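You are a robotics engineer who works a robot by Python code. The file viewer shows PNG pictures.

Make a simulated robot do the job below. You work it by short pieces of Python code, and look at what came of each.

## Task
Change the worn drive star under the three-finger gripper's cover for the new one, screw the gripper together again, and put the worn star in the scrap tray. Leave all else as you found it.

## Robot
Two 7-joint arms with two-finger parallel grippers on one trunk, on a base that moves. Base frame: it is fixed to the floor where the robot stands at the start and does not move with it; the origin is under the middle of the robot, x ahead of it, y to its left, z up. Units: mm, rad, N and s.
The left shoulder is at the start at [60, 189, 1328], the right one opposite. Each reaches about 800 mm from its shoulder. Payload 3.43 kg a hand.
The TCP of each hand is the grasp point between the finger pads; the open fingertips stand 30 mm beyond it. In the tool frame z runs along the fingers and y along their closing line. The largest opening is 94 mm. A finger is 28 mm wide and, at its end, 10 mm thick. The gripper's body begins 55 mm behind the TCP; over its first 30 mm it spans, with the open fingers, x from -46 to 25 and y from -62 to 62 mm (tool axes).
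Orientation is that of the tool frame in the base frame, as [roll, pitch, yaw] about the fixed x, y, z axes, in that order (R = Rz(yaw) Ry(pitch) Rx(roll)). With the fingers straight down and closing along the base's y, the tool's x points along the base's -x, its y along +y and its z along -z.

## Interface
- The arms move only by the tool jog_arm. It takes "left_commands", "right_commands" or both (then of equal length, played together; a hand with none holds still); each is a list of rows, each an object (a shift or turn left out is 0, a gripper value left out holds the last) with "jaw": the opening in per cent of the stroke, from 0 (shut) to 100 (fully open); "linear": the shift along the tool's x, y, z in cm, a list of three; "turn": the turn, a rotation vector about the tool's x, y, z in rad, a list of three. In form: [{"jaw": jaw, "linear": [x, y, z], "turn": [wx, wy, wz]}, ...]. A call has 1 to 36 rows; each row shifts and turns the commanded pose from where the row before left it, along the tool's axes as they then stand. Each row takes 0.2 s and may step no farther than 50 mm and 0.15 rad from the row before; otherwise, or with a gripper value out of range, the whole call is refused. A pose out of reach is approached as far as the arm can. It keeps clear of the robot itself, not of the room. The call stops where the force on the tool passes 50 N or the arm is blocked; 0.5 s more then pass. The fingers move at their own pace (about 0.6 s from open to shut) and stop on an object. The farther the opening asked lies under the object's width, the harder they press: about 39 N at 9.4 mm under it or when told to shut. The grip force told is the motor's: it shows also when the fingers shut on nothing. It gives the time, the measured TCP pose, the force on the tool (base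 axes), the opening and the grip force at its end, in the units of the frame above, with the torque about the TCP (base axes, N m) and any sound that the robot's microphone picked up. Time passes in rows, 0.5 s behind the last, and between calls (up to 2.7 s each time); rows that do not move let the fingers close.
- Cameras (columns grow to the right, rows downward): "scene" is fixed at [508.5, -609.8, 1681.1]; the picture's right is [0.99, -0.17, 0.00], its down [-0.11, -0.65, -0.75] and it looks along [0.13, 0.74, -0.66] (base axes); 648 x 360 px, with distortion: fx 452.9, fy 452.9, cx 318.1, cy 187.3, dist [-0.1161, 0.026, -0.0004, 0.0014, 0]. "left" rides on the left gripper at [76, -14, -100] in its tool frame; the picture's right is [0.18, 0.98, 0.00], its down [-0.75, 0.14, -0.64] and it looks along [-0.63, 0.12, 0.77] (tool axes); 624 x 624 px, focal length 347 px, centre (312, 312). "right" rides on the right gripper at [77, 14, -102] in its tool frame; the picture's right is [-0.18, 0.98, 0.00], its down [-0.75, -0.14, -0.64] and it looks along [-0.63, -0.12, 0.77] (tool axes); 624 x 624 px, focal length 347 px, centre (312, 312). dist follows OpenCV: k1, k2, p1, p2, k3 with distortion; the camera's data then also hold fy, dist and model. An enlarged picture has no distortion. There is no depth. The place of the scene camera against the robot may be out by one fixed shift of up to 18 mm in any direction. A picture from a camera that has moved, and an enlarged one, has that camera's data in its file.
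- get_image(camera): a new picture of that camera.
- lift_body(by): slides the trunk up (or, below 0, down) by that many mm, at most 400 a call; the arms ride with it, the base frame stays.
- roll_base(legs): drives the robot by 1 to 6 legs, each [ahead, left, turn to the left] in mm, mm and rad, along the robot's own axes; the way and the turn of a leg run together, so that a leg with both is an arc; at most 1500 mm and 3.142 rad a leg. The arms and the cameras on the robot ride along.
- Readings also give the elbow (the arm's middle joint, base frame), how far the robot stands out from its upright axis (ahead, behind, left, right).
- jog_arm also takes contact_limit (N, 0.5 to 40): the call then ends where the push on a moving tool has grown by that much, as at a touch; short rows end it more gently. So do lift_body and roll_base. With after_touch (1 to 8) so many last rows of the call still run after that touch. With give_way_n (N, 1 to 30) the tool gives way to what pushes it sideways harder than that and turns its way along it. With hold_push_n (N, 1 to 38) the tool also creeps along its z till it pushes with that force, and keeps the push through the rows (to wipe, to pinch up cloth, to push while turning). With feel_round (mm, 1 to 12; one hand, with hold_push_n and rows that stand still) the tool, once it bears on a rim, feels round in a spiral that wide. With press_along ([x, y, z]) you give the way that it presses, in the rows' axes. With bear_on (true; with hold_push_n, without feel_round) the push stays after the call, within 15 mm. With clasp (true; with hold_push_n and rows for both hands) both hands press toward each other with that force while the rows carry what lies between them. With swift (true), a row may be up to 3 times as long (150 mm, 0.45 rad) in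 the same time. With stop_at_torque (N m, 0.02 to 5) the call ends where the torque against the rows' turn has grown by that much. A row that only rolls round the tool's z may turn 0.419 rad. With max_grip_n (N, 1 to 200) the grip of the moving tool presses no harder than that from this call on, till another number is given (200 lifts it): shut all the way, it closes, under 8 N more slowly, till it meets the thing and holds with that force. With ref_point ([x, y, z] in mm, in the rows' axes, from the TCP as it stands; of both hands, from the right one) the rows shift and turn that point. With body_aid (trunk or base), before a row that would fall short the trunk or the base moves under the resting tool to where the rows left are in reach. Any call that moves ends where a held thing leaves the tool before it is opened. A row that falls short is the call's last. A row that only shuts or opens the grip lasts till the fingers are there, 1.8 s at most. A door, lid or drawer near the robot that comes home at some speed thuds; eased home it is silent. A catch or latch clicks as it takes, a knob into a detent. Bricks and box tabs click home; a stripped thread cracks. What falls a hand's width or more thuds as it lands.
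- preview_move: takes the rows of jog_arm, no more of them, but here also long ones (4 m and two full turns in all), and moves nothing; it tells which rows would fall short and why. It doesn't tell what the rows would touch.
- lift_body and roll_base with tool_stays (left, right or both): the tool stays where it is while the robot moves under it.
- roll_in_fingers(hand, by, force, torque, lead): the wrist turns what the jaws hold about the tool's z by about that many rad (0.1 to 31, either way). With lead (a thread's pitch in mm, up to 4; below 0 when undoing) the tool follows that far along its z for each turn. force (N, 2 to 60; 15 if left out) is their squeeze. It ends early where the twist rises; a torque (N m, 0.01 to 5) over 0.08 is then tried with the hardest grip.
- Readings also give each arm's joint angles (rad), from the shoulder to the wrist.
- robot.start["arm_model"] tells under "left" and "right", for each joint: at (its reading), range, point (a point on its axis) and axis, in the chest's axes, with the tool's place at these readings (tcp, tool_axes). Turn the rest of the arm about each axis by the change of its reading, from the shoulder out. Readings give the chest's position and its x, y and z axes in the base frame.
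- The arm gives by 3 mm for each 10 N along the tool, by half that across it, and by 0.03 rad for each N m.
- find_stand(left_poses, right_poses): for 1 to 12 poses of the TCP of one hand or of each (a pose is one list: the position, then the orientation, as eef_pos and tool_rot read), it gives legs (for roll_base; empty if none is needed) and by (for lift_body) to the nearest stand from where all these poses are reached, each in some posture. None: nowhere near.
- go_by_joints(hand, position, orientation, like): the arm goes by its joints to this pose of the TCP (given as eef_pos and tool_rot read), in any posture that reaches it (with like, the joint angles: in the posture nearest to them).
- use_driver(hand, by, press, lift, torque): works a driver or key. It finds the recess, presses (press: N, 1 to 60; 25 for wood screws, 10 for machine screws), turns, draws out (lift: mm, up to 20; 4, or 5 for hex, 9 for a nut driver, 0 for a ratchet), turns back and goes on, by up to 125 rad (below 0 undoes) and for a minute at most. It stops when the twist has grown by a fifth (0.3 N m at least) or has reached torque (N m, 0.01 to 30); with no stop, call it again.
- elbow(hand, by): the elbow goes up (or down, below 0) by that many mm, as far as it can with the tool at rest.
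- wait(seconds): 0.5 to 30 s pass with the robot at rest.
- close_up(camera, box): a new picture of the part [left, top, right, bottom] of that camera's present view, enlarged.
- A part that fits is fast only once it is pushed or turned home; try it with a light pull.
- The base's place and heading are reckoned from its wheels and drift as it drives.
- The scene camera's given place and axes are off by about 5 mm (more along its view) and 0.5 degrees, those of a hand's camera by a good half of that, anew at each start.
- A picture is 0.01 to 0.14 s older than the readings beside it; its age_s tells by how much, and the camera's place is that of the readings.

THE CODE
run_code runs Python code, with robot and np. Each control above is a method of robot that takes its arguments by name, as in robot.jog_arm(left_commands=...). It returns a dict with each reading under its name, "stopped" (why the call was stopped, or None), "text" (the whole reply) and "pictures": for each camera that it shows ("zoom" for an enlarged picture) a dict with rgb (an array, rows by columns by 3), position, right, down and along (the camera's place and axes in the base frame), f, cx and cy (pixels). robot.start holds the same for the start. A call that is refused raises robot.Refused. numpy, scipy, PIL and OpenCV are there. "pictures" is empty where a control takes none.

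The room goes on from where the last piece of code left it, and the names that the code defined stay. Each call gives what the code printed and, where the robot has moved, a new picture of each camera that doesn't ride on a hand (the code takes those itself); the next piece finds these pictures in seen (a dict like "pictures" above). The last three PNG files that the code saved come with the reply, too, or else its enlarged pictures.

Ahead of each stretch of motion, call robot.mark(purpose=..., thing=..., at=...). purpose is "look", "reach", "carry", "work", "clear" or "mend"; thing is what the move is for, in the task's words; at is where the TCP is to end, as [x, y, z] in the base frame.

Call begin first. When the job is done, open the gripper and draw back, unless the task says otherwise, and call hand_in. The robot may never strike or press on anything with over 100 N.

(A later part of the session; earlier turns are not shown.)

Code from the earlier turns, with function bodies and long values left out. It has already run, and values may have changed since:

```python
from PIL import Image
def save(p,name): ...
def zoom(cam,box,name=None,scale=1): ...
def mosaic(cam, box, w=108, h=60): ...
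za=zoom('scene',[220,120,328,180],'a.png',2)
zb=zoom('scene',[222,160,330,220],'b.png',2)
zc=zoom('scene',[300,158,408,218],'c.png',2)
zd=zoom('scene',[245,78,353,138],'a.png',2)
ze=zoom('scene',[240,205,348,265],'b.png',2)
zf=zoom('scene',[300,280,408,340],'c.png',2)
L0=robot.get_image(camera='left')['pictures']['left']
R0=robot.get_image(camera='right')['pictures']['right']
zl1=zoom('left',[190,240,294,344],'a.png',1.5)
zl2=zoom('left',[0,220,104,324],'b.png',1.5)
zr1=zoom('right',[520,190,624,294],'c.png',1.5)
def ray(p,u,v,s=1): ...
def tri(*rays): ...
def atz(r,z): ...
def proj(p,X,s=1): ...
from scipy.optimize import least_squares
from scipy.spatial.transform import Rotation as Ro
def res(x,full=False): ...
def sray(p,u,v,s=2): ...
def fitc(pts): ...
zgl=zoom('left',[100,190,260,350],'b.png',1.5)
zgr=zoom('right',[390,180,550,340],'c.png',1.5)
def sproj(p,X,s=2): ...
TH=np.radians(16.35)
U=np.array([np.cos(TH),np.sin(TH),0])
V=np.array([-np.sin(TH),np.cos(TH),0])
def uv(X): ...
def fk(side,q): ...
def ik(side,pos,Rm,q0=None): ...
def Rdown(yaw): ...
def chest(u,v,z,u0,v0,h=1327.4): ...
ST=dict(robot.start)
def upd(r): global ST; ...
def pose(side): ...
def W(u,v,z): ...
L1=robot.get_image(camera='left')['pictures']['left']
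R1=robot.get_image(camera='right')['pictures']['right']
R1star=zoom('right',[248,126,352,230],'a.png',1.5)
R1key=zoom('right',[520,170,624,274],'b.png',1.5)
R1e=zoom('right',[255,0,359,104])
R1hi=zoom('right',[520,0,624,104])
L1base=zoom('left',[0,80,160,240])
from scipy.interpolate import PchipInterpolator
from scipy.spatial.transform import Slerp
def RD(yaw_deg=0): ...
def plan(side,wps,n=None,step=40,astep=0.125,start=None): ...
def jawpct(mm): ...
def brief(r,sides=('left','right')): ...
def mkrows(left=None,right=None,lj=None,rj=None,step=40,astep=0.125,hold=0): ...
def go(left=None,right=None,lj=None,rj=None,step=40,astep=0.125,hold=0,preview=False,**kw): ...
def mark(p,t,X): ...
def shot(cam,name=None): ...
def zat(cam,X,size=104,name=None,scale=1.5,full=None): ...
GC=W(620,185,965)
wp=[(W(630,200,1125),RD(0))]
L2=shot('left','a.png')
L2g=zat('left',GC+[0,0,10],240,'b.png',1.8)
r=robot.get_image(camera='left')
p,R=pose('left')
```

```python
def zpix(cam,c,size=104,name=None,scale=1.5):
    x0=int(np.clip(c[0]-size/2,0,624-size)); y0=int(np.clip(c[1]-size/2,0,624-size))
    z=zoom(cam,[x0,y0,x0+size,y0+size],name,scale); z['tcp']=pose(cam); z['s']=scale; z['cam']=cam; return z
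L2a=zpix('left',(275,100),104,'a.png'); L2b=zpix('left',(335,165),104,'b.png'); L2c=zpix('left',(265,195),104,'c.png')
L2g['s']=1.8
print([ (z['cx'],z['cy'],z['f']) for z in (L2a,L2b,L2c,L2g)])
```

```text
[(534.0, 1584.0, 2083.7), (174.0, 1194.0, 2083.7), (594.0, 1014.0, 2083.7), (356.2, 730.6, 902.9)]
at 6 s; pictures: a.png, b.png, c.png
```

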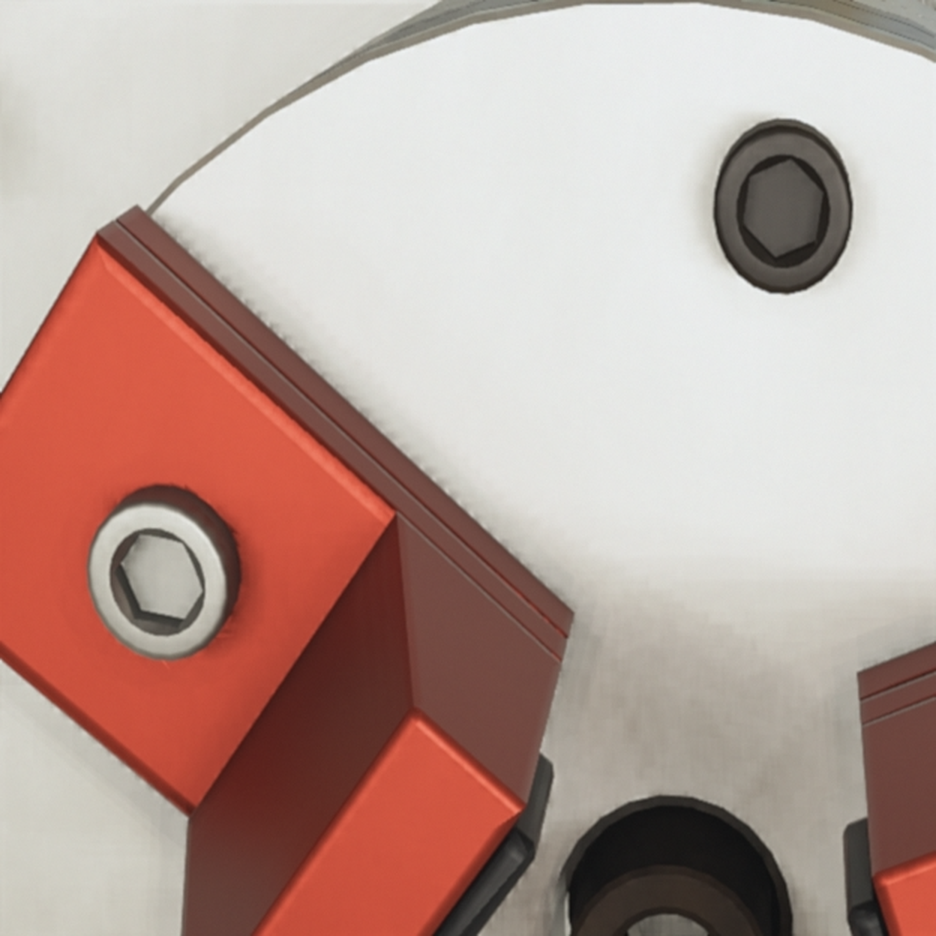

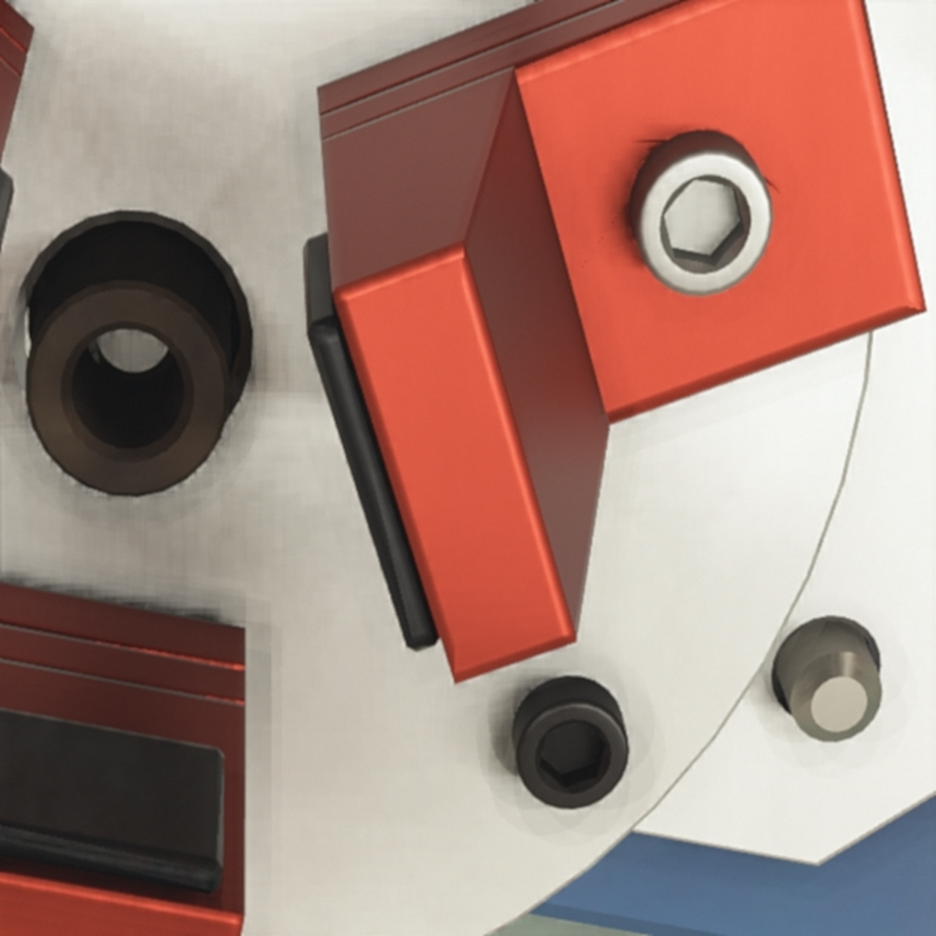

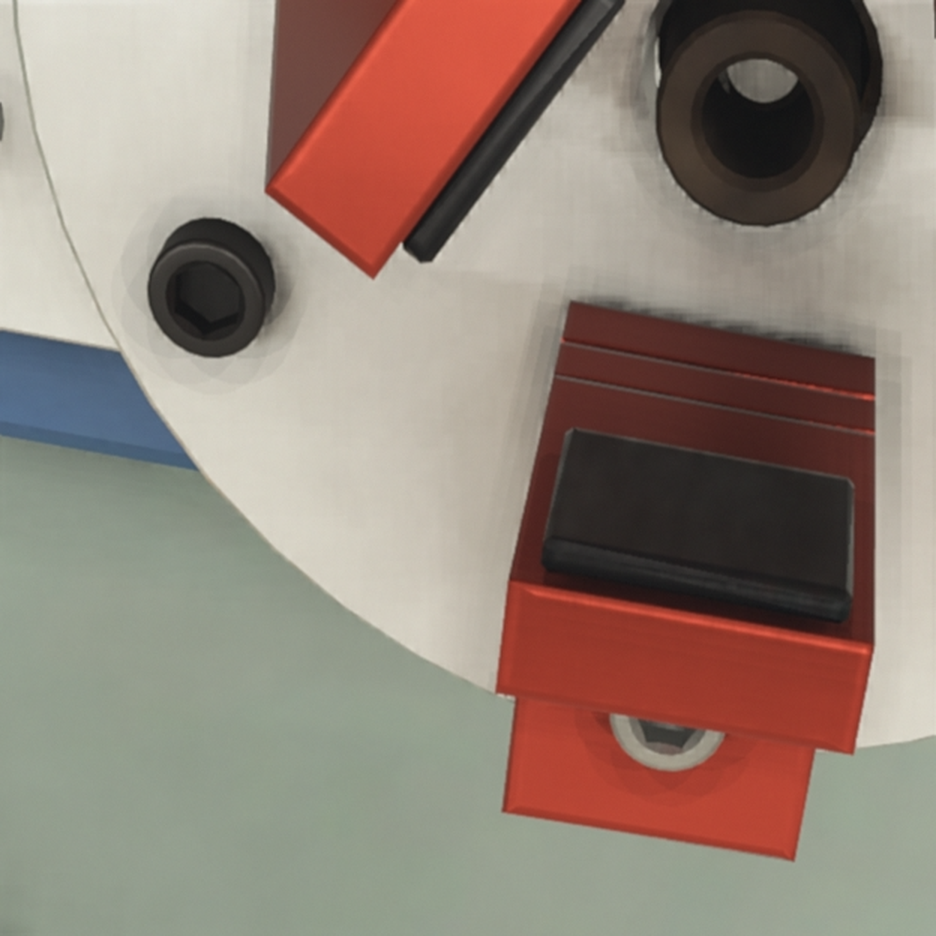

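```python
OBS=[]
def tag(p,cam,s,tcp=None,pre=False):
    p['cam']=cam;p['s']=s;p['pre']=pre
    if cam!='scene' and tcp is not None: p['tcp']=tcp
    return p
def stpose(side): return np.array(robot.start[side+'_eef_pos']),Ro.from_euler('xyz',robot.start[side+'_tool_rot']).as_matrix()
for p in (za,zb,zc,zd,ze,zf): tag(p,'scene',2)
tag(zl1,'left',1.5,stpose('left'),True);tag(zl2,'left',1.5,stpose('left'),True);tag(zr1,'right',1.5,stpose('right'),True)
tcpR1=(np.array([668.5,-91.5,1178.8]),Ro.from_euler('xyz',[-3.14,-0.002,-2.853]).as_matrix())
tcpL1=(np.array([334.4,701.5,1169.4]),Ro.from_euler('xyz',[-3.141,-0.003,-2.853]).as_matrix())
for p in (R1star,R1key,R1e,R1hi): tag(p,'right',1.5,tcpR1)
tag(L1base,'left',1.5,tcpL1)
def ob(p,**kw):
    for k,v in kw.items(): OBS.append((k,p,v[0],v[1]))
ob(za,Bnl=(230,451),C0=(431,381),C1=(815,399),C2=(671,194),J2=(603,373),J0=(818,198),J1=(473,184))
ob(zb,Bnr=(540,557),Bfr=(1110,371)); ob(zc,Bfr=(175,395),mark=(622,372))
ob(ze,Bnr=(327,20),hi1=(521,160),hi2=(589,275),hi3=(661,396),lo1=(346,282),lo2=(411,399))
ob(zf,e1=(97,211),e2=(173,347),e3=(252,490),s1=(903,254),s2=(1100,197),s3=(1081,382),shub=(1039,211))
ob(zl1,Bnl=(631,223),Bfl=(780,877)); ob(zl2,Bnr=(888,527),hi1=(500,697),hi2=(282,716),hi3=(65,734),lo1=(417,417),lo2=(193,437))
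ob(zr1,e1=(547,454),e2=(305,544),e3=(74,627))
ob(R1star,s1=(564,324),s2=(579,632),s3=(309,495),shub=(479,545)); ob(R1key,mark=(647,401))
ob(L2a,C0=(783,211),J2=(158,581)); ob(L2b,J1=(703,221),C2=(571,754),hub=(127,394)); ob(L2c,C1=(206,299),J0=(668,717),hub=(757,124))
ob(L2g,Bfr=(15,674),Bfl=(1021,857))
Image.fromarray(np.hstack([R1e['rgb'],R1hi['rgb']])).resize((1872,936),Image.LANCZOS).save('a.png'); Image.fromarray(L1base['rgb']).resize((936,936),Image.LANCZOS).save('b.png')
```

```text
at 6 s; pictures: a.png, b.png
```

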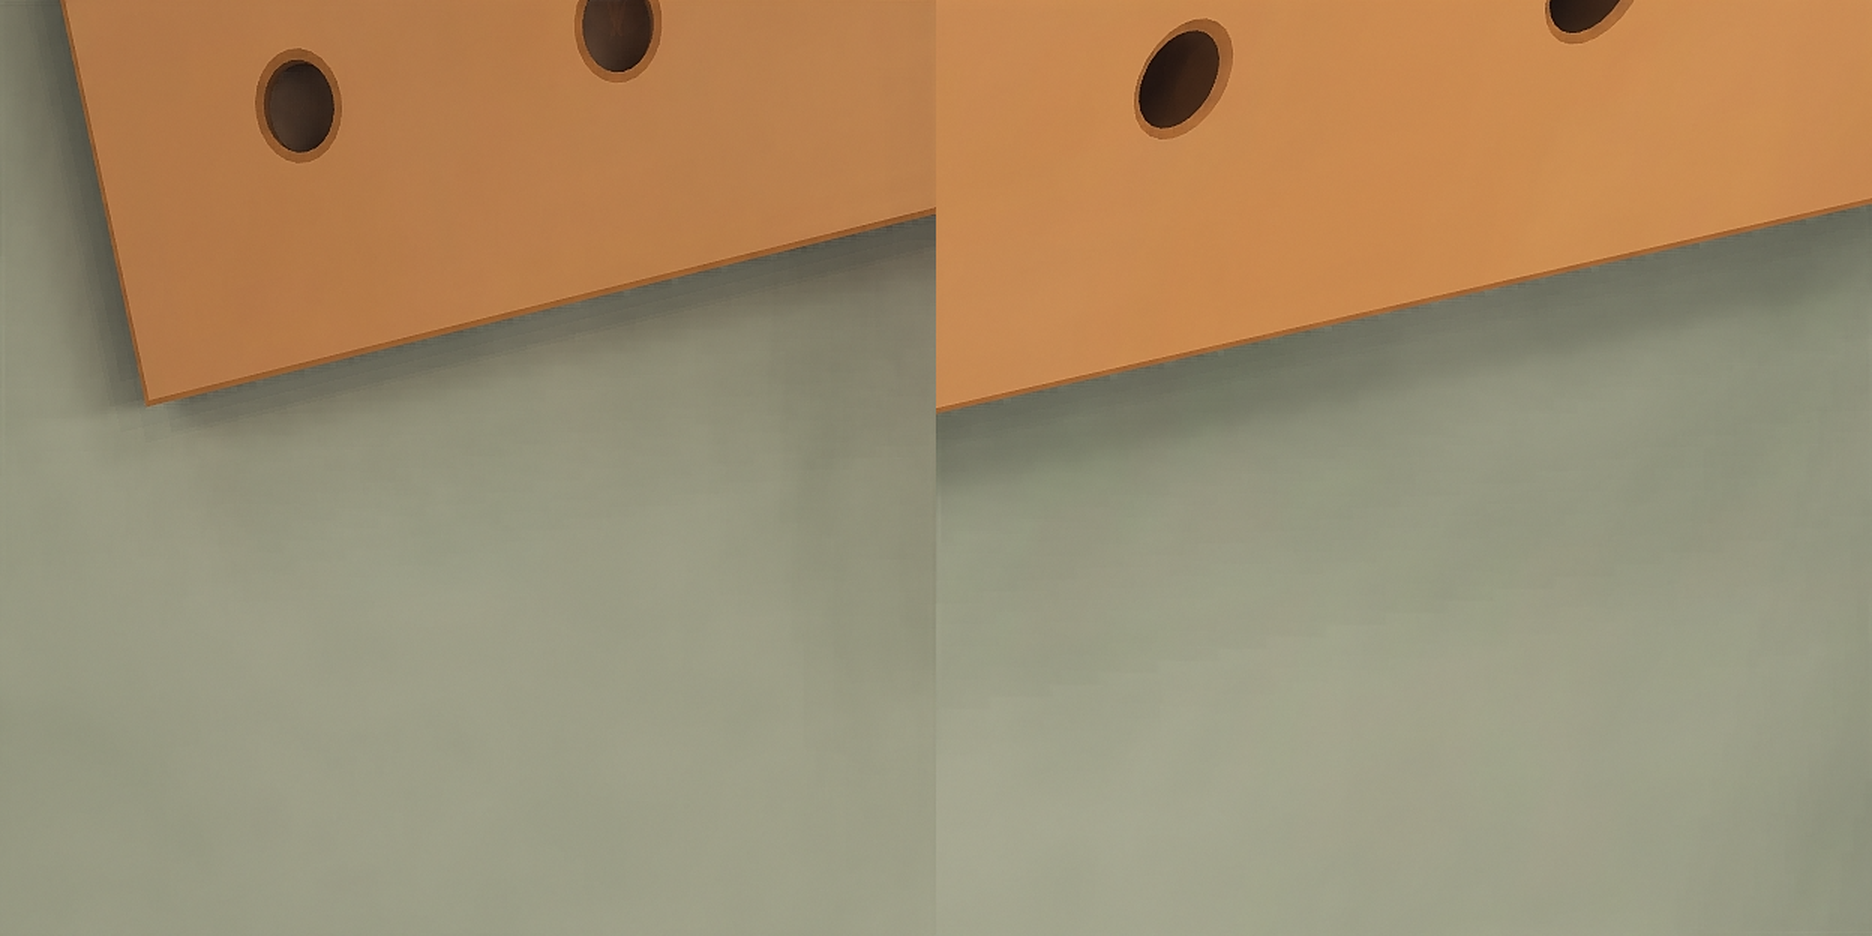

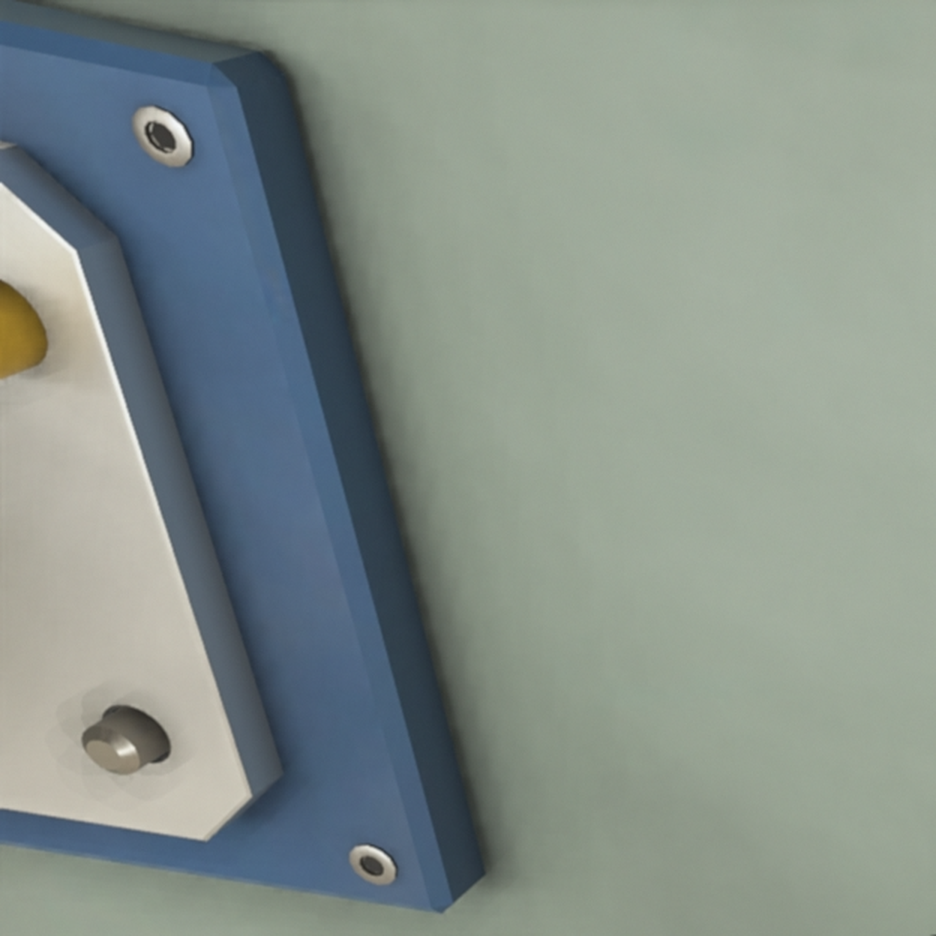

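```python
ob(R1e,e3=(298,105),e2=(618,24)); ob(R1hi,hi3=(1184-936,79)); ob(L1base,Bnl=(163,136),Bfl=(373,864))
CAL={'left':np.zeros(6),'right':np.zeros(6),'scene':np.zeros(6),'pre':np.zeros(3)}
PT={}
LEVEL=[['C0','C1','C2'],['J0','J1','J2'],['Bnl','Bnr','Bfr','Bfl'],['hi1','hi2','hi3'],['lo1','lo2'],['e1','e2','e3'],['s1','s2','s3']]
def vkey(p): return (p['cam'],)+tuple(np.round(p['position'],0)) 
def campose(p,cal=None,dv=None):
    cal=cal or CAL
    o=np.array(p['position'],float); Rc=np.array([p['right'],p['down'],p['along']],float).T
    c=cal[p['cam']]
    if p['cam']=='scene':
        o=o+c[:3]; Rc=Ro.from_rotvec(c[3:]).as_matrix()@Rc
    else:
        o=o+Rc@c[:3]; Rc=Rc@Ro.from_rotvec(c[3:]).as_matrix()
        if dv is not None: o=o+dv[:3]; Rc=Ro.from_rotvec(dv[3:]).as_matrix()@Rc
        if p.get('pre'):
            Rz=Ro.from_euler('z',cal['pre'][2]).as_matrix(); c0=np.array([210,165,0]); o=Rz@(o-c0)+c0+[cal['pre'][0],cal['pre'][1],0]; Rc=Rz@Rc
    return o,Rc
def cray(p,u,v,cal=None,dv=None):
    o,Rc=campose(p,cal,dv); s=p.get('s',1)
    d=Rc@np.array([(u/s-p['cx'])/p['f'],(v/s-p['cy'])/p['f'],1]); return o,d/np.linalg.norm(d)
def cproj(p,X):
    o,Rc=campose(p); d=Rc.T@(np.array(X,float)-o); return np.array([p['cx']+p['f']*d[0]/d[2],p['cy']+p['f']*d[1]/d[2]])*p.get('s',1)
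EXTRA=[]
def bundle(verbose=True):
    global CAL,PT,DV
    from collections import Counter
    cnt={}
    for k,p,u,v in OBS: cnt.setdefault(k,set()).add(vkey(p))
    nm=[k for k in cnt if len(cnt[k])>1]; O=[o for o in OBS if o[0] in nm]
    vs=sorted({vkey(p) for _,p,_,_ in O if p['cam']!='scene'})
    X0=[PT[k] if k in PT else tri(*[cray(p,u,v) for kk,p,u,v in O if kk==k])[0] for k in nm]
    x0=np.r_[CAL['left'],CAL['right'],CAL['scene'],CAL['pre'],np.zeros(6*len(vs)),np.ravel(X0)]
    def un(x):
        cal={'left':x[:6],'right':x[6:12],'scene':x[12:18],'pre':x[18:21]}
        dv={k:x[21+6*i:27+6*i] for i,k in enumerate(vs)}
        return cal,dv,dict(zip(nm,x[21+6*len(vs):].reshape(-1,3)))
    def f(x,parts=False):
        cal,dv,P=un(x); out=[]; cache={}; rr=[]
        for k,p,u,v in O:
            if id(p) not in cache: cache[id(p)]=campose(p,cal,dv.get(vkey(p)))
            o,Rc=cache[id(p)]; d=Rc.T@(P[k]-o); s=p['s']
            e=np.array([p['cx']+p['f']*d[0]/d[2]-u/s,p['cy']+p['f']*d[1]/d[2]-v/s]); 
            sg=np.hypot(0.8,0.08*p['f']/d[2])
            out+=list(e/sg); rr.append((k,p['cam'],e*d[2]/p['f']))
        if parts: return rr
        for g in LEVEL:
            g=[k for k in g if k in P]
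            if g: zm=np.mean([P[k][2] for k in g]); out+=[(P[k][2]-zm)/0.15 for k in g]
        for c in('left','right'): out+=list(cal[c][:3]/1.8)+list(cal[c][3:]/0.0035)
        out+=list(cal['scene'][:3]/12)+list(cal['scene'][3:]/0.008)+list(cal['pre']/[5,5,0.01])
        for k in vs: out+=list(dv[k][:3]/0.25)+list(dv[k][3:]/0.001)
        for e in EXTRA: out+=list(e(cal,P))
        return np.array(out)
    s=least_squares(f,x0,x_scale='jac',loss='soft_l1',f_scale=2.5)
    CAL,DV,P=un(s.x); PT.update(P)
    if verbose:
        print('cost',round(s.cost,1),'n',len(s.fun)-len(x0))
        for k in CAL: print(k,CAL[k][:3] if k!='pre' else CAL[k]*[1,1,1000],CAL[k][3:]*1000)
        print('big',[(k,c,np.round(e,2).tolist()) for k,c,e in f(s.x,True) if np.linalg.norm(e)>0.45])
        print('dv',[ (k[0][0],np.round(np.linalg.norm(v[:3]),2),np.round(np.linalg.norm(v[3:])*1000,1)) for k,v in DV.items()])
        for k in nm: print(k,uv(PT[k]),end='; ')
bundle()
```

```text
cost 18.6 n 58
left [-1.09 -0.36 -4.29] [2.3  0.76 0.75]
right [1.84 0.08 4.03] [-0.19 -3.94  4.97]
scene [-10.48   1.99   6.02] [-7.78 -2.44  2.97]
pre [-1.23 -1.65  3.92] []
big [('J1', 'scene', [0.61, -0.12])]
dv [('l', np.float64(0.17), np.float64(1.7)), ('l', np.float64(0.12), np.float64(0.9)), ('l', np.float64(0.09), np.float64(0.5)), ('r', np.float64(0.16), np.float64(1.5)), ('r', np.float64(0.17), np.float64(1.2))]
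Bnl [551.29 297.05 877.43]; C0 [570.91 185.26 969.56]; C1 [643.88 143.14 969.55]; C2 [643.8  227.26 969.56]; J2 [597.49 147.01 989.53]; J0 [663.68 185.3  989.56]; J1 [597.28 223.39 989.55]; Bnr [551.58  72.09 877.53]; Bfr [687.13  72.98 877.41]; mark [780.76  36.94 876.98]; hi1 [569.42   5.64 888.56]; hi2 [569.53 -30.07 888.59]; hi3 [569.63 -66.05 888.54]; lo1 [529.58   5.52 870.74]; lo2 [529.63 -30.26 870.78]; e1 [ 529.56 -218.6   872.81]; e2 [ 529.74 -250.39  872.83]; e3 [ 529.66 -282.12  872.81]; s1 [ 659.81 -287.29  866.76]; s2 [ 698.94 -292.82  866.78]; s3 [ 674.52 -324.02  866.75]; shub [ 677.65 -301.42  887.73]; Bfl [686.59 297.41 877.44];
at 6 s; pictures: none, as the robot has not moved
```

```python
tag(zgr,'right',1.5,stpose('right')); tag(zgl,'left',1.5,stpose('left'))
def toolray(p,u,v):
    o,d=cray(p,u,v); t,R=p['tcp']; return R.T@(o-t),R.T@d
def onplane(r,ax,val):
    o,d=r; return o+d*(val-o[ax])/d[ax]
for nm,px in dict(tipnear=(224,116),tipfar=(217,478),ribfront=(300,325),ribfar=(280,640)).items(): print('R',nm,onplane(toolray(zgr,*px),1,47),onplane(toolray(zgr,*px),0,14 if 'far' not in nm else -14))
for nm,px in dict(tipnear=(608,133),tipfar=(611,470),ribfront=(548,345)).items(): print('L',nm,onplane(toolray(zgl,*px),1,-47),onplane(toolray(zgl,*px),0,14 if 'far' not in nm else -14))
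print('jawtop',uv(tri(cray(za,543,196),cray(L2a,412,716))[0]),uv(tri(cray(za,668,201),cray(L2c,266,190))[0]))
for nm,p in dict(tip=(527,250),bendL=(700,478),short=(847,460)).items(): print(nm,uv(atz(cray(zc,*p),877)))
wp=[(W(720,110,1060),RD(-55)),(W(781,50,945),RD(-90))]
go(left=wp,preview=True)
mark('reach','hex key',W(781,50,901))
go(left=wp,lj=30)
L3=shot('left','a.png'); L3k=zat('left',W(785,35,877),250,'b.png',1.8)
```

```text
R tipnear [21.71 47.   16.5 ] [14.   51.35 33.28]
R tipfar [-3.09 47.   16.41] [-14.    51.19  32.56]
R ribfront [16.69 47.    0.25] [14.   48.39  4.84]
R ribfar [-5.18 47.    1.2 ] [-14.    50.29  12.23]
L tipnear [ 14.49 -47.    25.68] [ 14.   -47.24  26.66]
L tipfar [-12.35 -47.    25.1 ] [-14.   -47.57  27.44]
L ribfront [  7.49 -47.     9.46] [ 14.   -44.14  -0.89]
jawtop [ 594.67  167.38 1023.15] [ 617.14  154.5  1022.86]
tip [781.12  82.49 877.  ]
bendL [779.06  -0.73 877.  ]
short [810.96  -9.72 877.  ]
15 rows: every row is in reach
left uvz [780.47  47.62 945.7 ] z-axis [0.004, -0.0, -1.0] yaw -90.24 open 30.0 grip 0.0 F [ 0.53 -0.68  0.2 ] T [0.008, -0.044, -0.01]
t 9.5 stopped None ["left joints allow a turn about the tool's z of: [1.92, -4.014]"]
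at 9 s; pictures: scene, a.png, b.png
```

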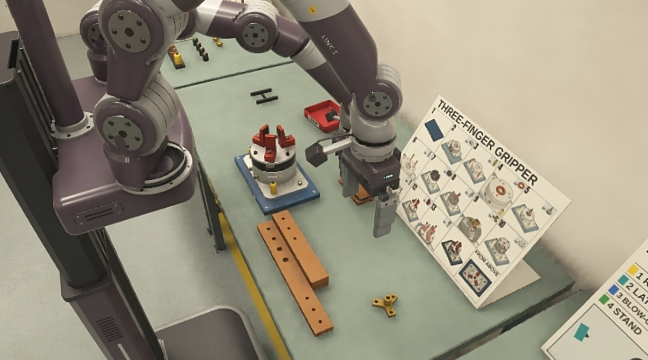

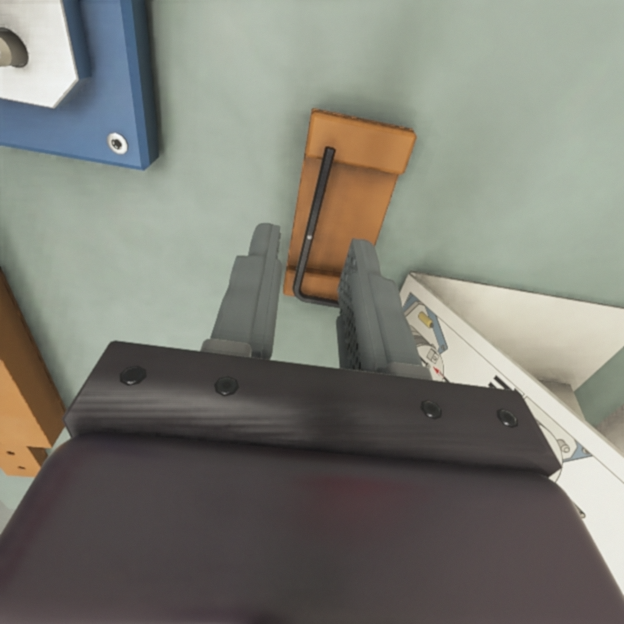

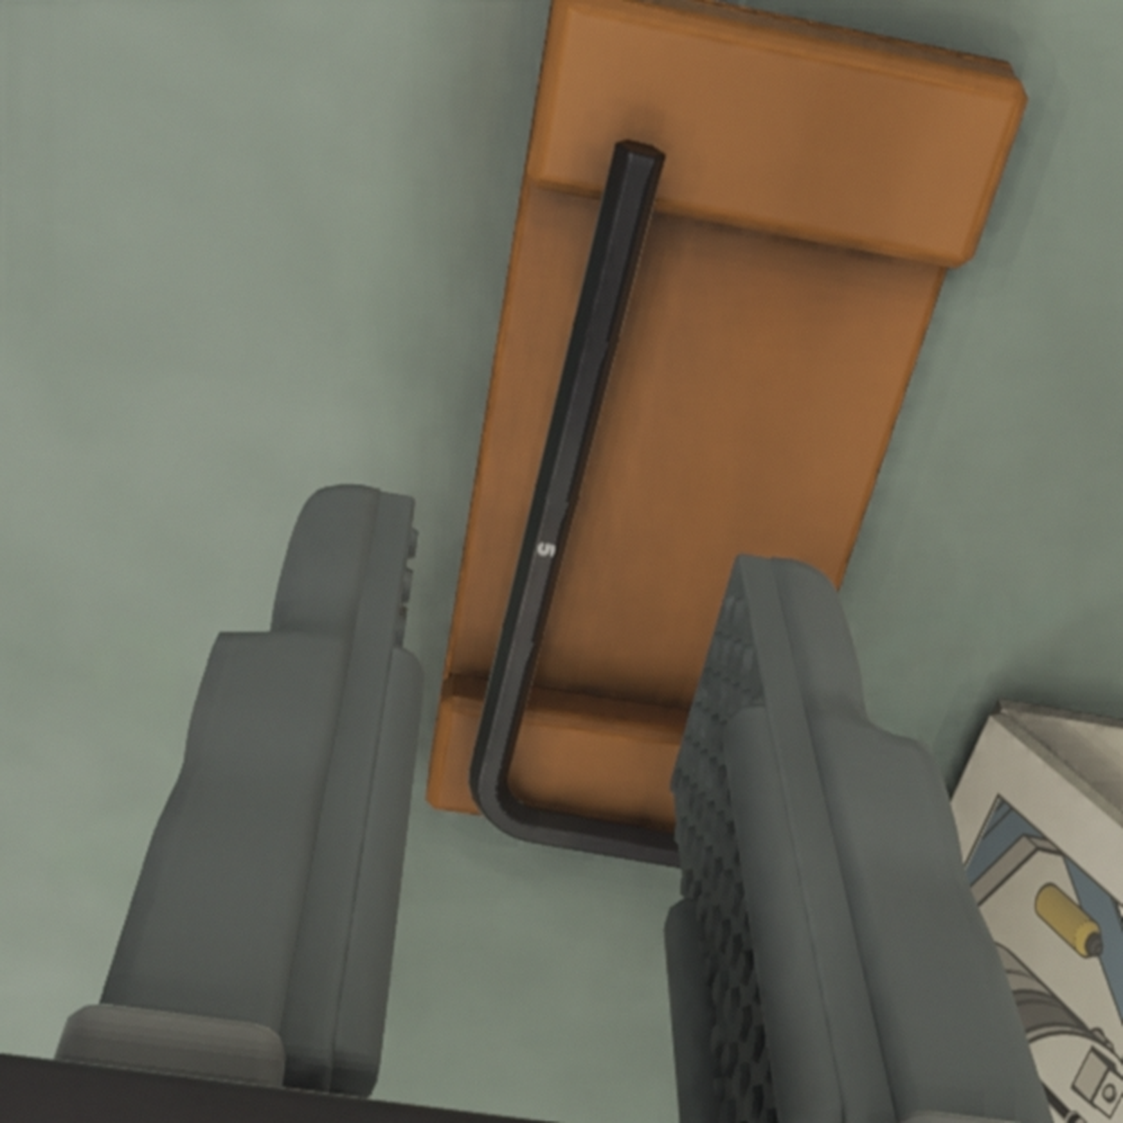

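```python
L3f=zpix('left',(312,262),110,'a.png'); L3b=zpix('left',(117,143),104); Rf=zpix('right',(195,290),110,'b.png')
Image.fromarray(L3b['rgb']).resize((936,936),Image.LANCZOS).save('c.png')
```

```text
at 9 s; pictures: a.png, b.png, c.png
```

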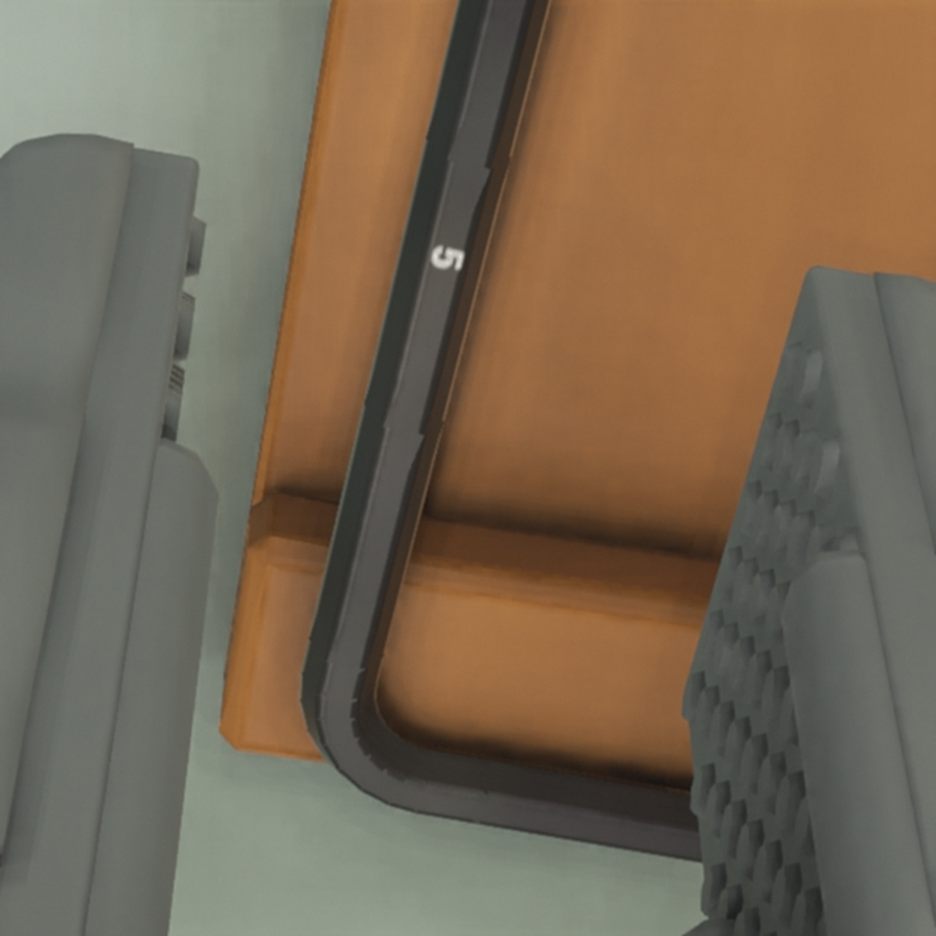

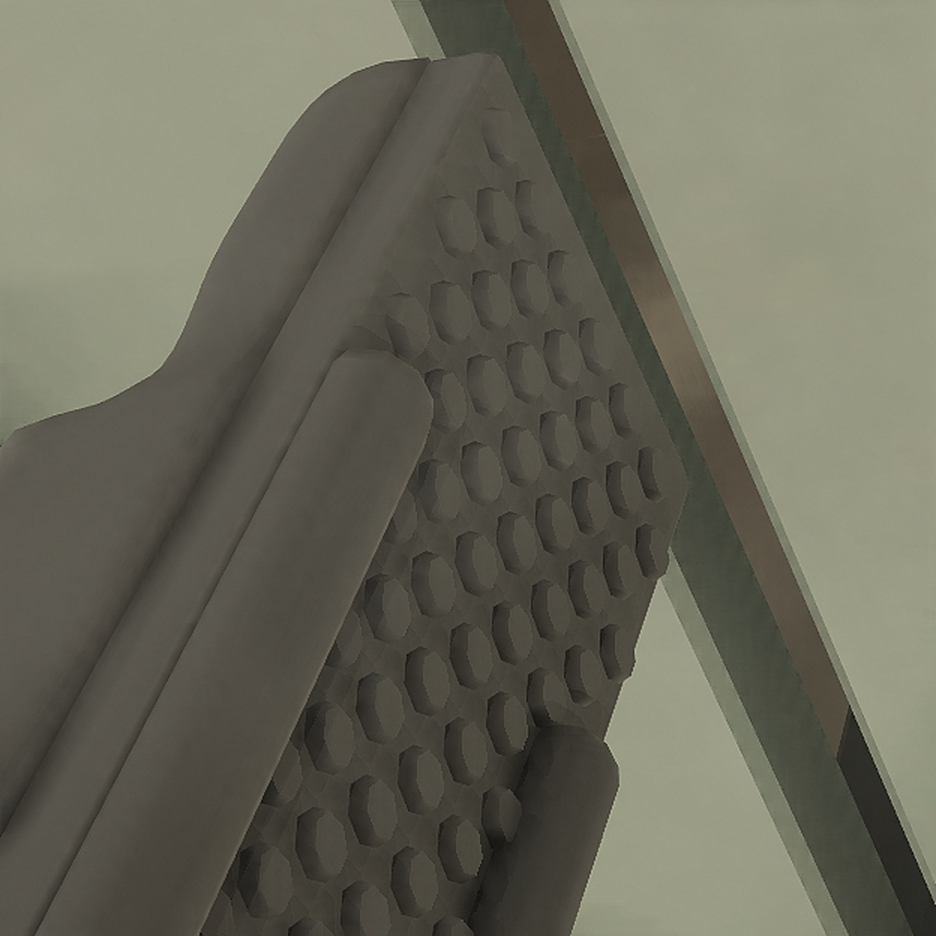

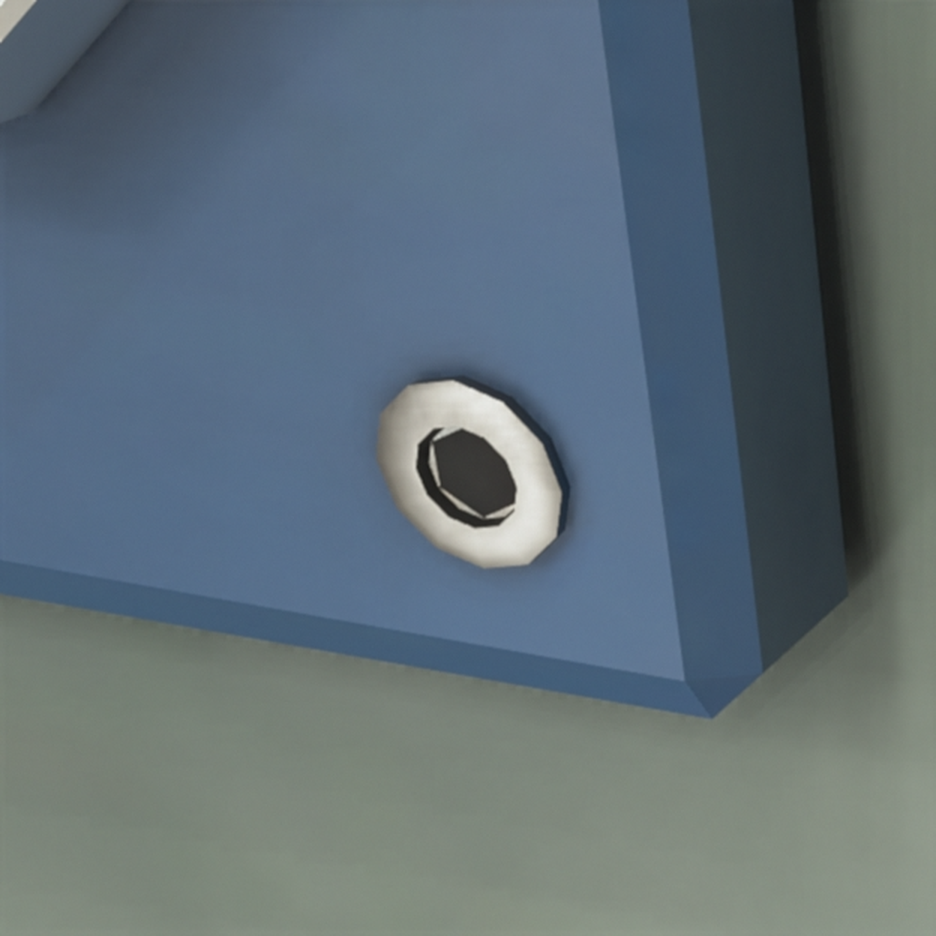

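```python
ob(L3f,mark=(448,258)); ob(L3b,Bfr=(467,478))
FOBS=[(zgr,224,114,1,1,94),(zgr,217,480,-1,1,94),(zgl,609,131,1,-1,94),(zgl,612,470,-1,-1,94),(L3f,199,159,1,-1,30),(L3f,809,266,1,1,30),(L3f,684,708,-1,1,30),(Rf,495,52,1,-1,94),(Rf,688,488,-1,-1,94)]
FG=np.zeros(3)
def fingers(cal,P,ret=False):
    # shared unknown corner (x0,y0,z0) solved linearly
    A=[];b=[]
    for p,u,v,sx,sy,w in FOBS:
        o,d=cray(p,u,v,cal); t,R=p['tcp']; o=R.T@(o-t); d=R.T@d
        M=np.eye(3)-np.outer(d,d); A.append(M@np.diag([sx,sy,1.])/0.3); b.append(M@(o-np.array([0,sy*w/2,0]))/0.3)
    A.append(np.diag([1/.7,1/1.5,1/1.0])); b.append(np.array([13.6/.7,0.8/1.5,29.6/1.0]))
    A=np.vstack(A);b=np.concatenate(b); g=np.linalg.lstsq(A,b,rcond=None)[0]
    return (g,(A@g-b).reshape(-1,3)) if ret else A@g-b
EXTRA[:]=[fingers]
bundle(); print(); print(fingers(CAL,PT,True))
for nm,px in dict(tip=(640,153),low=(492,770),short=(660,857)).items(): print(nm,uv(atz(cray(L3k,*px),PT['mark'][2])))
for nm,px in dict(tip=(527,250),short=(847,460)).items(): print(nm,uv(atz(cray(zc,*px),PT['mark'][2])))
```

```text
cost 40.2 n 92
left [-0.08 -1.06 -5.63] [ 2.8  -2.97  0.91]
right [-1.77  2.9   1.49] [ 2.63 -4.59  2.61]
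scene [-10.84  -1.91  12.66] [-10.88  -1.91   3.47]
pre [-0.95 -2.93  5.1 ] []
big [('J1', 'scene', [0.7, -0.16]), ('Bfr', 'left', [-0.51, 0.14])]
dv [('l', np.float64(0.18), np.float64(2.0)), ('l', np.float64(0.12), np.float64(0.8)), ('l', np.float64(0.31), np.float64(2.3)), ('l', np.float64(0.16), np.float64(0.5)), ('r', np.float64(0.17), np.float64(1.6)), ('r', np.float64(0.25), np.float64(2.0))]
Bnl [549.5  295.64 877.59]; C0 [569.47 184.49 969.52]; C1 [642.61 142.05 969.52]; C2 [642.59 226.38 969.53]; J2 [596.07 146.15 989.56]; J0 [662.5  184.38 989.59]; J1 [595.97 222.71 989.58]; Bnr [549.84  70.02 877.73]; Bfr [685.89  70.81 877.59]; mark [782.03  37.83 873.5 ]; hi1 [567.71   3.37 888.99]; hi2 [567.82 -32.49 889.03]; hi3 [567.82 -68.52 889.04]; lo1 [527.75   3.22 871.06]; lo2 [527.8  -32.72 871.11]; e1 [ 527.58 -222.53  874.58]; e2 [ 527.87 -254.35  874.59]; e3 [ 527.83 -286.19  874.59]; s1 [ 658.58 -291.21  868.1 ]; s2 [ 697.86 -296.7   868.12]; s3 [ 673.41 -328.07  868.11]; shub [ 676.57 -305.34  889.23]; Bfl [685.16 295.79 877.61]; 
(array([14.14,  0.79, 30.45]), array([[-0.79, -0.03, -0.35],
       [ 0.76,  0.02,  0.51],
       [ 1.4 ,  0.66,  0.86],
       [ 1.66,  1.21,  1.47],
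       [-1.22, -1.25, -0.62],
       [-0.94,  0.36, -0.54],
       [-1.21, -0.2 , -0.81],
       [ 0.95, -0.69,  0.11],
       [-1.49,  0.21, -0.89],
       [ 0.77, -0.01,  0.85]]))
tip [783.55  85.1  873.5 ]
low [780.44   2.91 873.5 ]
short [806.87  -8.07 873.5 ]
tip [782.36  83.91 873.5 ]
short [812.65  -8.91 873.5 ]
at 9 s; pictures: none, as the robot has not moved
```

```python
for k,v in DV.items(): print(k,np.round(uv(v[:3]),2),np.round(uv(v[3:])*1000,1))
Z=np.zeros(6); cal0={'left':Z,'right':Z,'scene':Z,'pre':np.zeros(3)}
for p,u,v,sx,sy,w in FOBS:
    o,d=cray(p,u,v,cal0); t,R=p['tcp']; r_=(R.T@(o-t),R.T@d); print(p['cam'],sx,sy,w,onplane(r_,0,14*sx),onplane(r_,2,30),'cam',r_[0])
```

```text
('left', np.float64(194.0), np.float64(464.0), np.float64(1272.0)) [-0.04  0.16 -0.07] [2.  0.  0.2]
('left', np.float64(266.0), np.float64(666.0), np.float64(1271.0)) [ 0.06 -0.09  0.04] [-0.8 -0.3  0.2]
('left', np.float64(477.0), np.float64(331.0), np.float64(1228.0)) [ 0.03 -0.28  0.14] [-2.3 -0.4 -0.1]
('left', np.float64(701.0), np.float64(336.0), np.float64(1047.0)) [ 0.03  0.15 -0.02] [ 0.4 -0.2 -0.2]
('right', np.float64(287.0), np.float64(-361.0), np.float64(1282.0)) [ 0.04 -0.17 -0.02] [-1.3 -0.1 -1.1]
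('right', np.float64(591.0), np.float64(-101.0), np.float64(1281.0)) [-0.12  0.21 -0.07] [1.5 1.1 0.6]
right 1 1 94 [14.   52.29 37.53] [17.44 50.32 30.  ] cam [  77.49   15.89 -101.59]
right -1 1 94 [-14.    51.59  33.99] [-11.31  50.54  30.  ] cam [  77.49   15.89 -101.59]
left 1 -1 94 [ 14.   -44.19  23.62] [ 10.82 -45.74  30.  ] cam [  75.92  -14.12 -100.76]
left -1 -1 94 [-14.   -44.89  25.89] [-16.92 -45.88  30.  ] cam [  75.92  -14.12 -100.76]
left 1 -1 30 [ 14.   -13.99  25.75] [ 11.89 -14.02  30.  ] cam [  77.11  -13.27 -101.05]
left 1 1 30 [14.   15.18 25.66] [11.84 16.15 30.  ] cam [  77.11  -13.27 -101.05]
left -1 1 30 [-14.    15.9   27.86] [-15.51  16.38  30.  ] cam [  77.11  -13.27 -101.05]
right 1 -1 94 [ 14.   -46.73  35.3 ] [ 16.44 -44.3   30.  ] cam [  76.71   15.59 -101.03]
right -1 -1 94 [-14.   -46.56  34.87] [-10.75 -44.34  30.  ] cam [  76.71   15.59 -101.03]
at 9 s; pictures: none, as the robot has not moved
```

```python
np.set_printoptions(precision=4)
for p,t in [(L0,stpose('left')),(L1,tcpL1),(L2,L2a['tcp']),(L3,L3['tcp']),(L3f,L3['tcp']),(shot('left'),pose('left')),(R0,stpose('right')),(R1,tcpR1),(Rf,Rf['tcp'])]:
    Rc=np.array([p['right'],p['down'],p['along']]).T
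    print(p['position'],t[1].T@(p['position']-t[0]),Ro.from_matrix(t[1].T@Rc).as_rotvec())
np.set_printoptions(precision=2)
```

```text
[ 194.2  464.1 1271.7] [  75.9243  -14.1197 -100.7567] [-0.5796 -0.484   1.326 ]
[ 265.9  666.5 1271.4] [  75.934   -14.1176 -101.7643] [-0.5783 -0.4813  1.3262]
[ 477.1  330.9 1227.9] [ 76.4658 -13.576  -99.0453] [-0.5796 -0.4812  1.3263]
[ 701.   335.7 1046.7] [  77.1129  -13.2729 -101.0483] [-0.5809 -0.4811  1.3228]
[ 701.   335.7 1046.7] [  77.1129  -13.2729 -101.0483] [-0.5809 -0.4811  1.3228]
[ 701.   335.7 1046.7] [  77.1129  -13.2729 -101.0483] [-0.5809 -0.4811  1.3228]
[ 287.2 -360.9 1281.7] [  77.489    15.8858 -101.587 ] [-0.5021 -0.6078  1.6768]
[ 590.6 -100.6 1281. ] [  77.4726   13.2844 -102.0665] [-0.5021 -0.6115  1.6773]
[ 589.4 -102.6 1281.4] [  76.7148   15.5919 -101.0326] [-0.504  -0.6069  1.6791]
at 9 s; pictures: none, as the robot has not moved
```

```python
NOM={'left':(np.array([76.3,-13.8,-100.4]),Ro.from_rotvec([-0.5796,-0.4819,1.3253]).as_matrix()),'right':(np.array([77.2,14.4,-101.6]),Ro.from_rotvec([-0.5027,-0.6087,1.6777]).as_matrix())}
def mount(cam,cal=None):
    c=(cal or CAL)[cam]; t,R=NOM[cam]; return t+R@c[:3],R@Ro.from_rotvec(c[3:]).as_matrix()
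def toolpose0(p):
    if 'tp0' not in p:
        t,R=NOM[p['cam']]; Rc=Ro.from_matrix(np.array([p['right'],p['down'],p['along']],float).T).as_matrix()
        R1_=Rc@R.T; R2_=p['tcp'][1]; Rm=Ro.from_matrix([R1_,R2_]).mean().as_matrix()
        p['tp0']=(0.5*(np.array(p['position'])-R1_@t)+0.5*p['tcp'][0],Rm)
    return p['tp0']
def toolpose(p,cal=None,dv=None):
    t,R=toolpose0(p)
    if dv is None and cal is None: dv=DV.get(vkey(p))
    if dv is not None: t=t+dv[:3]; R=Ro.from_rotvec(dv[3:]).as_matrix()@R
    if p.get('pre'):
        c=(cal or CAL)['pre']; Rz=Ro.from_euler('z',c[2]).as_matrix(); c0=np.array([210,165,0]); t=Rz@(t-c0)+c0+[c[0],c[1],0]; R=Rz@R
    return t,R
def campose(p,cal=None,dv=None):
    if p['cam']=='scene':
        c=(cal or CAL)['scene']; return np.array(p['position'],float)+c[:3],Ro.from_rotvec(c[3:]).as_matrix()@np.array([p['right'],p['down'],p['along']],float).T
    t,R=toolpose(p,cal,dv); tm,Rm=mount(p['cam'],cal); return t+R@tm,R@Rm
def toolray(p,u,v,cal=None):
    tm,Rm=mount(p['cam'],cal); s=p['s']; d=Rm@np.array([(u/s-p['cx'])/p['f'],(v/s-p['cy'])/p['f'],1]); return tm,d/np.linalg.norm(d)
def tproj(p,X):
    tm,Rm=mount(p['cam']); d=Rm.T@(np.array(X,float)-tm); return np.array([p['cx']+p['f']*d[0]/d[2],p['cy']+p['f']*d[1]/d[2]])*p.get('s',1)
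def fingers(cal,P,ret=False):
    A=[];b=[]
    for p,u,v,sx,sy,w in FOBS:
        o,d=toolray(p,u,v,cal)
        M=np.eye(3)-np.outer(d,d); A.append(M@np.diag([sx,sy,1.])/0.25); b.append(M@(o-np.array([0,sy*w/2,0]))/0.25)
    A.append(np.diag([1/.7,1/1.5,1/0.7])); b.append(np.array([13.6/.7,0.8/1.5,29.7/0.7]))
    A=np.vstack(A);b=np.concatenate(b); g=np.linalg.lstsq(A,b,rcond=None)[0]
    return (g,(A@g-b).reshape(-1,3)) if ret else A@g-b
EXTRA[:]=[fingers]
def bundle(verbose=True):
    global CAL,PT,DV
    cnt={}
    for k,p,u,v in OBS: cnt.setdefault(k,set()).add(vkey(p))
    nm=[k for k in cnt if len(cnt[k])>1]; O=[o for o in OBS if o[0] in nm]
    vs=sorted({vkey(p) for _,p,_,_ in O if p['cam']!='scene'})
    X0=[PT[k] if k in PT else tri(*[cray(p,u,v) for kk,p,u,v in O if kk==k])[0] for k in nm]
    x0=np.r_[CAL['left'],CAL['right'],CAL['scene'],CAL['pre'],np.ravel([DV.get(k,np.zeros(6)) for k in vs]),np.ravel(X0)]
    vk={id(p):vkey(p) for _,p,_,_ in O}
    def un(x):
        cal={'left':x[:6],'right':x[6:12],'scene':x[12:18],'pre':x[18:21]}
        dv={k:x[21+6*i:27+6*i] for i,k in enumerate(vs)}
        return cal,dv,dict(zip(nm,x[21+6*len(vs):].reshape(-1,3)))
    def f(x,parts=False):
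        cal,dv,P=un(x); out=[]; cache={}; rr=[]
        for k,p,u,v in O:
            kk=vk[id(p)]
            if kk not in cache: cache[kk]=campose(p,cal,dv.get(kk))
            o,Rc=cache[kk]; d=Rc.T@(P[k]-o); s=p['s']
            e=np.array([p['cx']+p['f']*d[0]/d[2]-u/s,p['cy']+p['f']*d[1]/d[2]-v/s]); 
            sg=np.hypot(0.7,0.08*p['f']/d[2])
            out+=list(e/sg); rr.append((k,p['cam'],e*d[2]/p['f']))
        if parts: return rr
        for g in LEVEL:
            g=[k for k in g if k in P]
            if g: zm=np.mean([P[k][2] for k in g]); out+=[(P[k][2]-zm)/0.15 for k in g]
        for c in('left','right'): out+=list(cal[c][:3]/[1.8,1.8,3.5])+list(cal[c][3:]/0.004)
        out+=list(cal['scene'][:3]/12)+list(cal['scene'][3:]/0.008)+list(cal['pre']/[5,5,0.01])
        for k in vs: out+=list(dv[k][:3]/0.5)+list(dv[k][3:]/0.0012)
        for e in EXTRA: out+=list(e(cal,P))
        return np.array(out)
    s=least_squares(f,x0,x_scale='jac',loss='soft_l1',f_scale=2.5,max_nfev=15)
    CAL,DV,P=un(s.x); PT.update(P)
    if verbose:
        print('cost',round(s.cost,1),'n',len(s.fun)-len(x0))
        for k in CAL: print(k,CAL[k][:3] if k!='pre' else CAL[k]*[1,1,1000],CAL[k][3:]*1000)
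        print('big',[(k,c,np.round(e,2).tolist()) for k,c,e in f(s.x,True) if np.linalg.norm(e)>0.4])
        print('dv',[ (k[0][0],round(float(np.linalg.norm(v[:3])),2),round(float(np.linalg.norm(v[3:])*1000),1)) for k,v in DV.items()])
        for k in nm: print(k,uv(PT[k]),end='; ')
        print()
DV={}
bundle(); print(fingers(CAL,PT,True))
for nm,px in dict(tip=(640,153),low=(492,770),short=(660,857)).items(): print(nm,uv(atz(cray(L3k,*px),PT['mark'][2])))
print(uv(toolpose(L3k)[0]))
```

```text
cost 20.1 n 92
left [ 0.2  -0.39 -8.56] [ 1.81 -0.54 -1.25]
right [-0.61  2.01  1.08] [-2.04 -1.57  0.61]
scene [-8.21 -2.62 11.74] [-7.79 -1.64  6.56]
pre [-1.   -2.65  3.44] []
big [('J1', 'scene', [0.51, -0.12])]
dv [('l', 0.3, 1.0), ('l', 0.33, 0.7), ('l', 0.64, 0.8), ('l', 0.62, 0.3), ('r', 0.31, 0.8), ('r', 0.31, 0.9)]
Bnl [549.07 296.92 880.23]; C0 [568.84 184.91 972.47]; C1 [642.3  142.67 972.47]; C2 [642.01 227.21 972.47]; J2 [595.63 146.54 992.46]; J0 [662.11 185.14 992.51]; J1 [595.26 223.32 992.49]; Bnr [549.92  71.13 880.3 ]; Bfr [685.8   72.01 880.26]; mark [781.67  39.36 876.29]; hi1 [568.01   4.38 891.36]; hi2 [568.2  -31.51 891.4 ]; hi3 [568.39 -67.65 891.39]; lo1 [528.04   4.16 873.41]; lo2 [528.17 -31.82 873.47]; e1 [ 528.98 -220.43  874.74]; e2 [ 529.33 -252.35  874.76]; e3 [ 529.39 -284.21  874.73]; s1 [ 660.19 -288.8   868.29]; s2 [ 699.54 -294.18  868.31]; s3 [ 675.13 -325.64  868.28]; shub [ 678.17 -302.92  889.34]; Bfl [684.72 297.34 880.23]; 
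(array([14.22,  0.73, 30.05]), array([[-0.35,  0.11, -0.19],
       [ 1.05, -0.29,  0.79],
       [-0.47, -0.24, -0.29],
       [ 0.9 , -0.14,  0.6 ],
       [-0.35,  0.5 , -0.17],
       [-0.04,  0.59, -0.15],
       [-0.01, -0.05,  0.  ],
       [ 0.9 , -0.36,  0.25],
       [-1.93,  0.58, -1.03],
       [ 0.88, -0.04,  0.5 ]]))
tip [783.19  86.7  876.29]
low [780.23   4.8  876.29]
short [806.58  -6.11 876.29]
[780.64  48.51 945.76]
at 9 s; pictures: none, as the robot has not moved
```

```python
def setpose(side,t,R):
    ST[side+'_eef_pos']=list(t); ST[side+'_tool_rot']=list(Ro.from_matrix(R).as_euler('xyz'))
setpose('left',*toolpose(L3k))
KG=W(782.0,50,897.5)
mark('reach','hex key',KG)
go(left=[(KG,RD(-92.1))],lj=20,step=18)
r=upd(robot.jog_arm(left_commands=[{'jaw':0}])); brief(r,['left'])
KEYPOSE=pose('left')
L4=zpix('left',(312,250),200,'a.png',1.6)
```

```text
left uvz [781.98  49.57 898.  ] z-axis [-0.006, 0.0, -1.0] yaw -92.24 open 20.2 grip 0.0 F [-0.08  0.44  0.2 ] T [-0.014, 0.025, 0.02]
t 10.9 stopped None ["left joints allow a turn about the tool's z of: [1.745, -4.014]"]
left uvz [781.65  49.15 897.9 ] z-axis [-0.002, -0.002, -1.0] yaw -92.19 open 4.4 grip 38.6 F [ 0.46 -0.55  0.6 ] T [-0.011, -0.038, 0.01]
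t 11.4 stopped None ['left_mean force: [-0.06, 0.32, 0.39]', 'right_mean force: [-0.07, -0.05, -0.13]', "left joints allow a turn about the tool's z of: [1.745, -4.014]"]
at 11 s; pictures: scene, a.png
```

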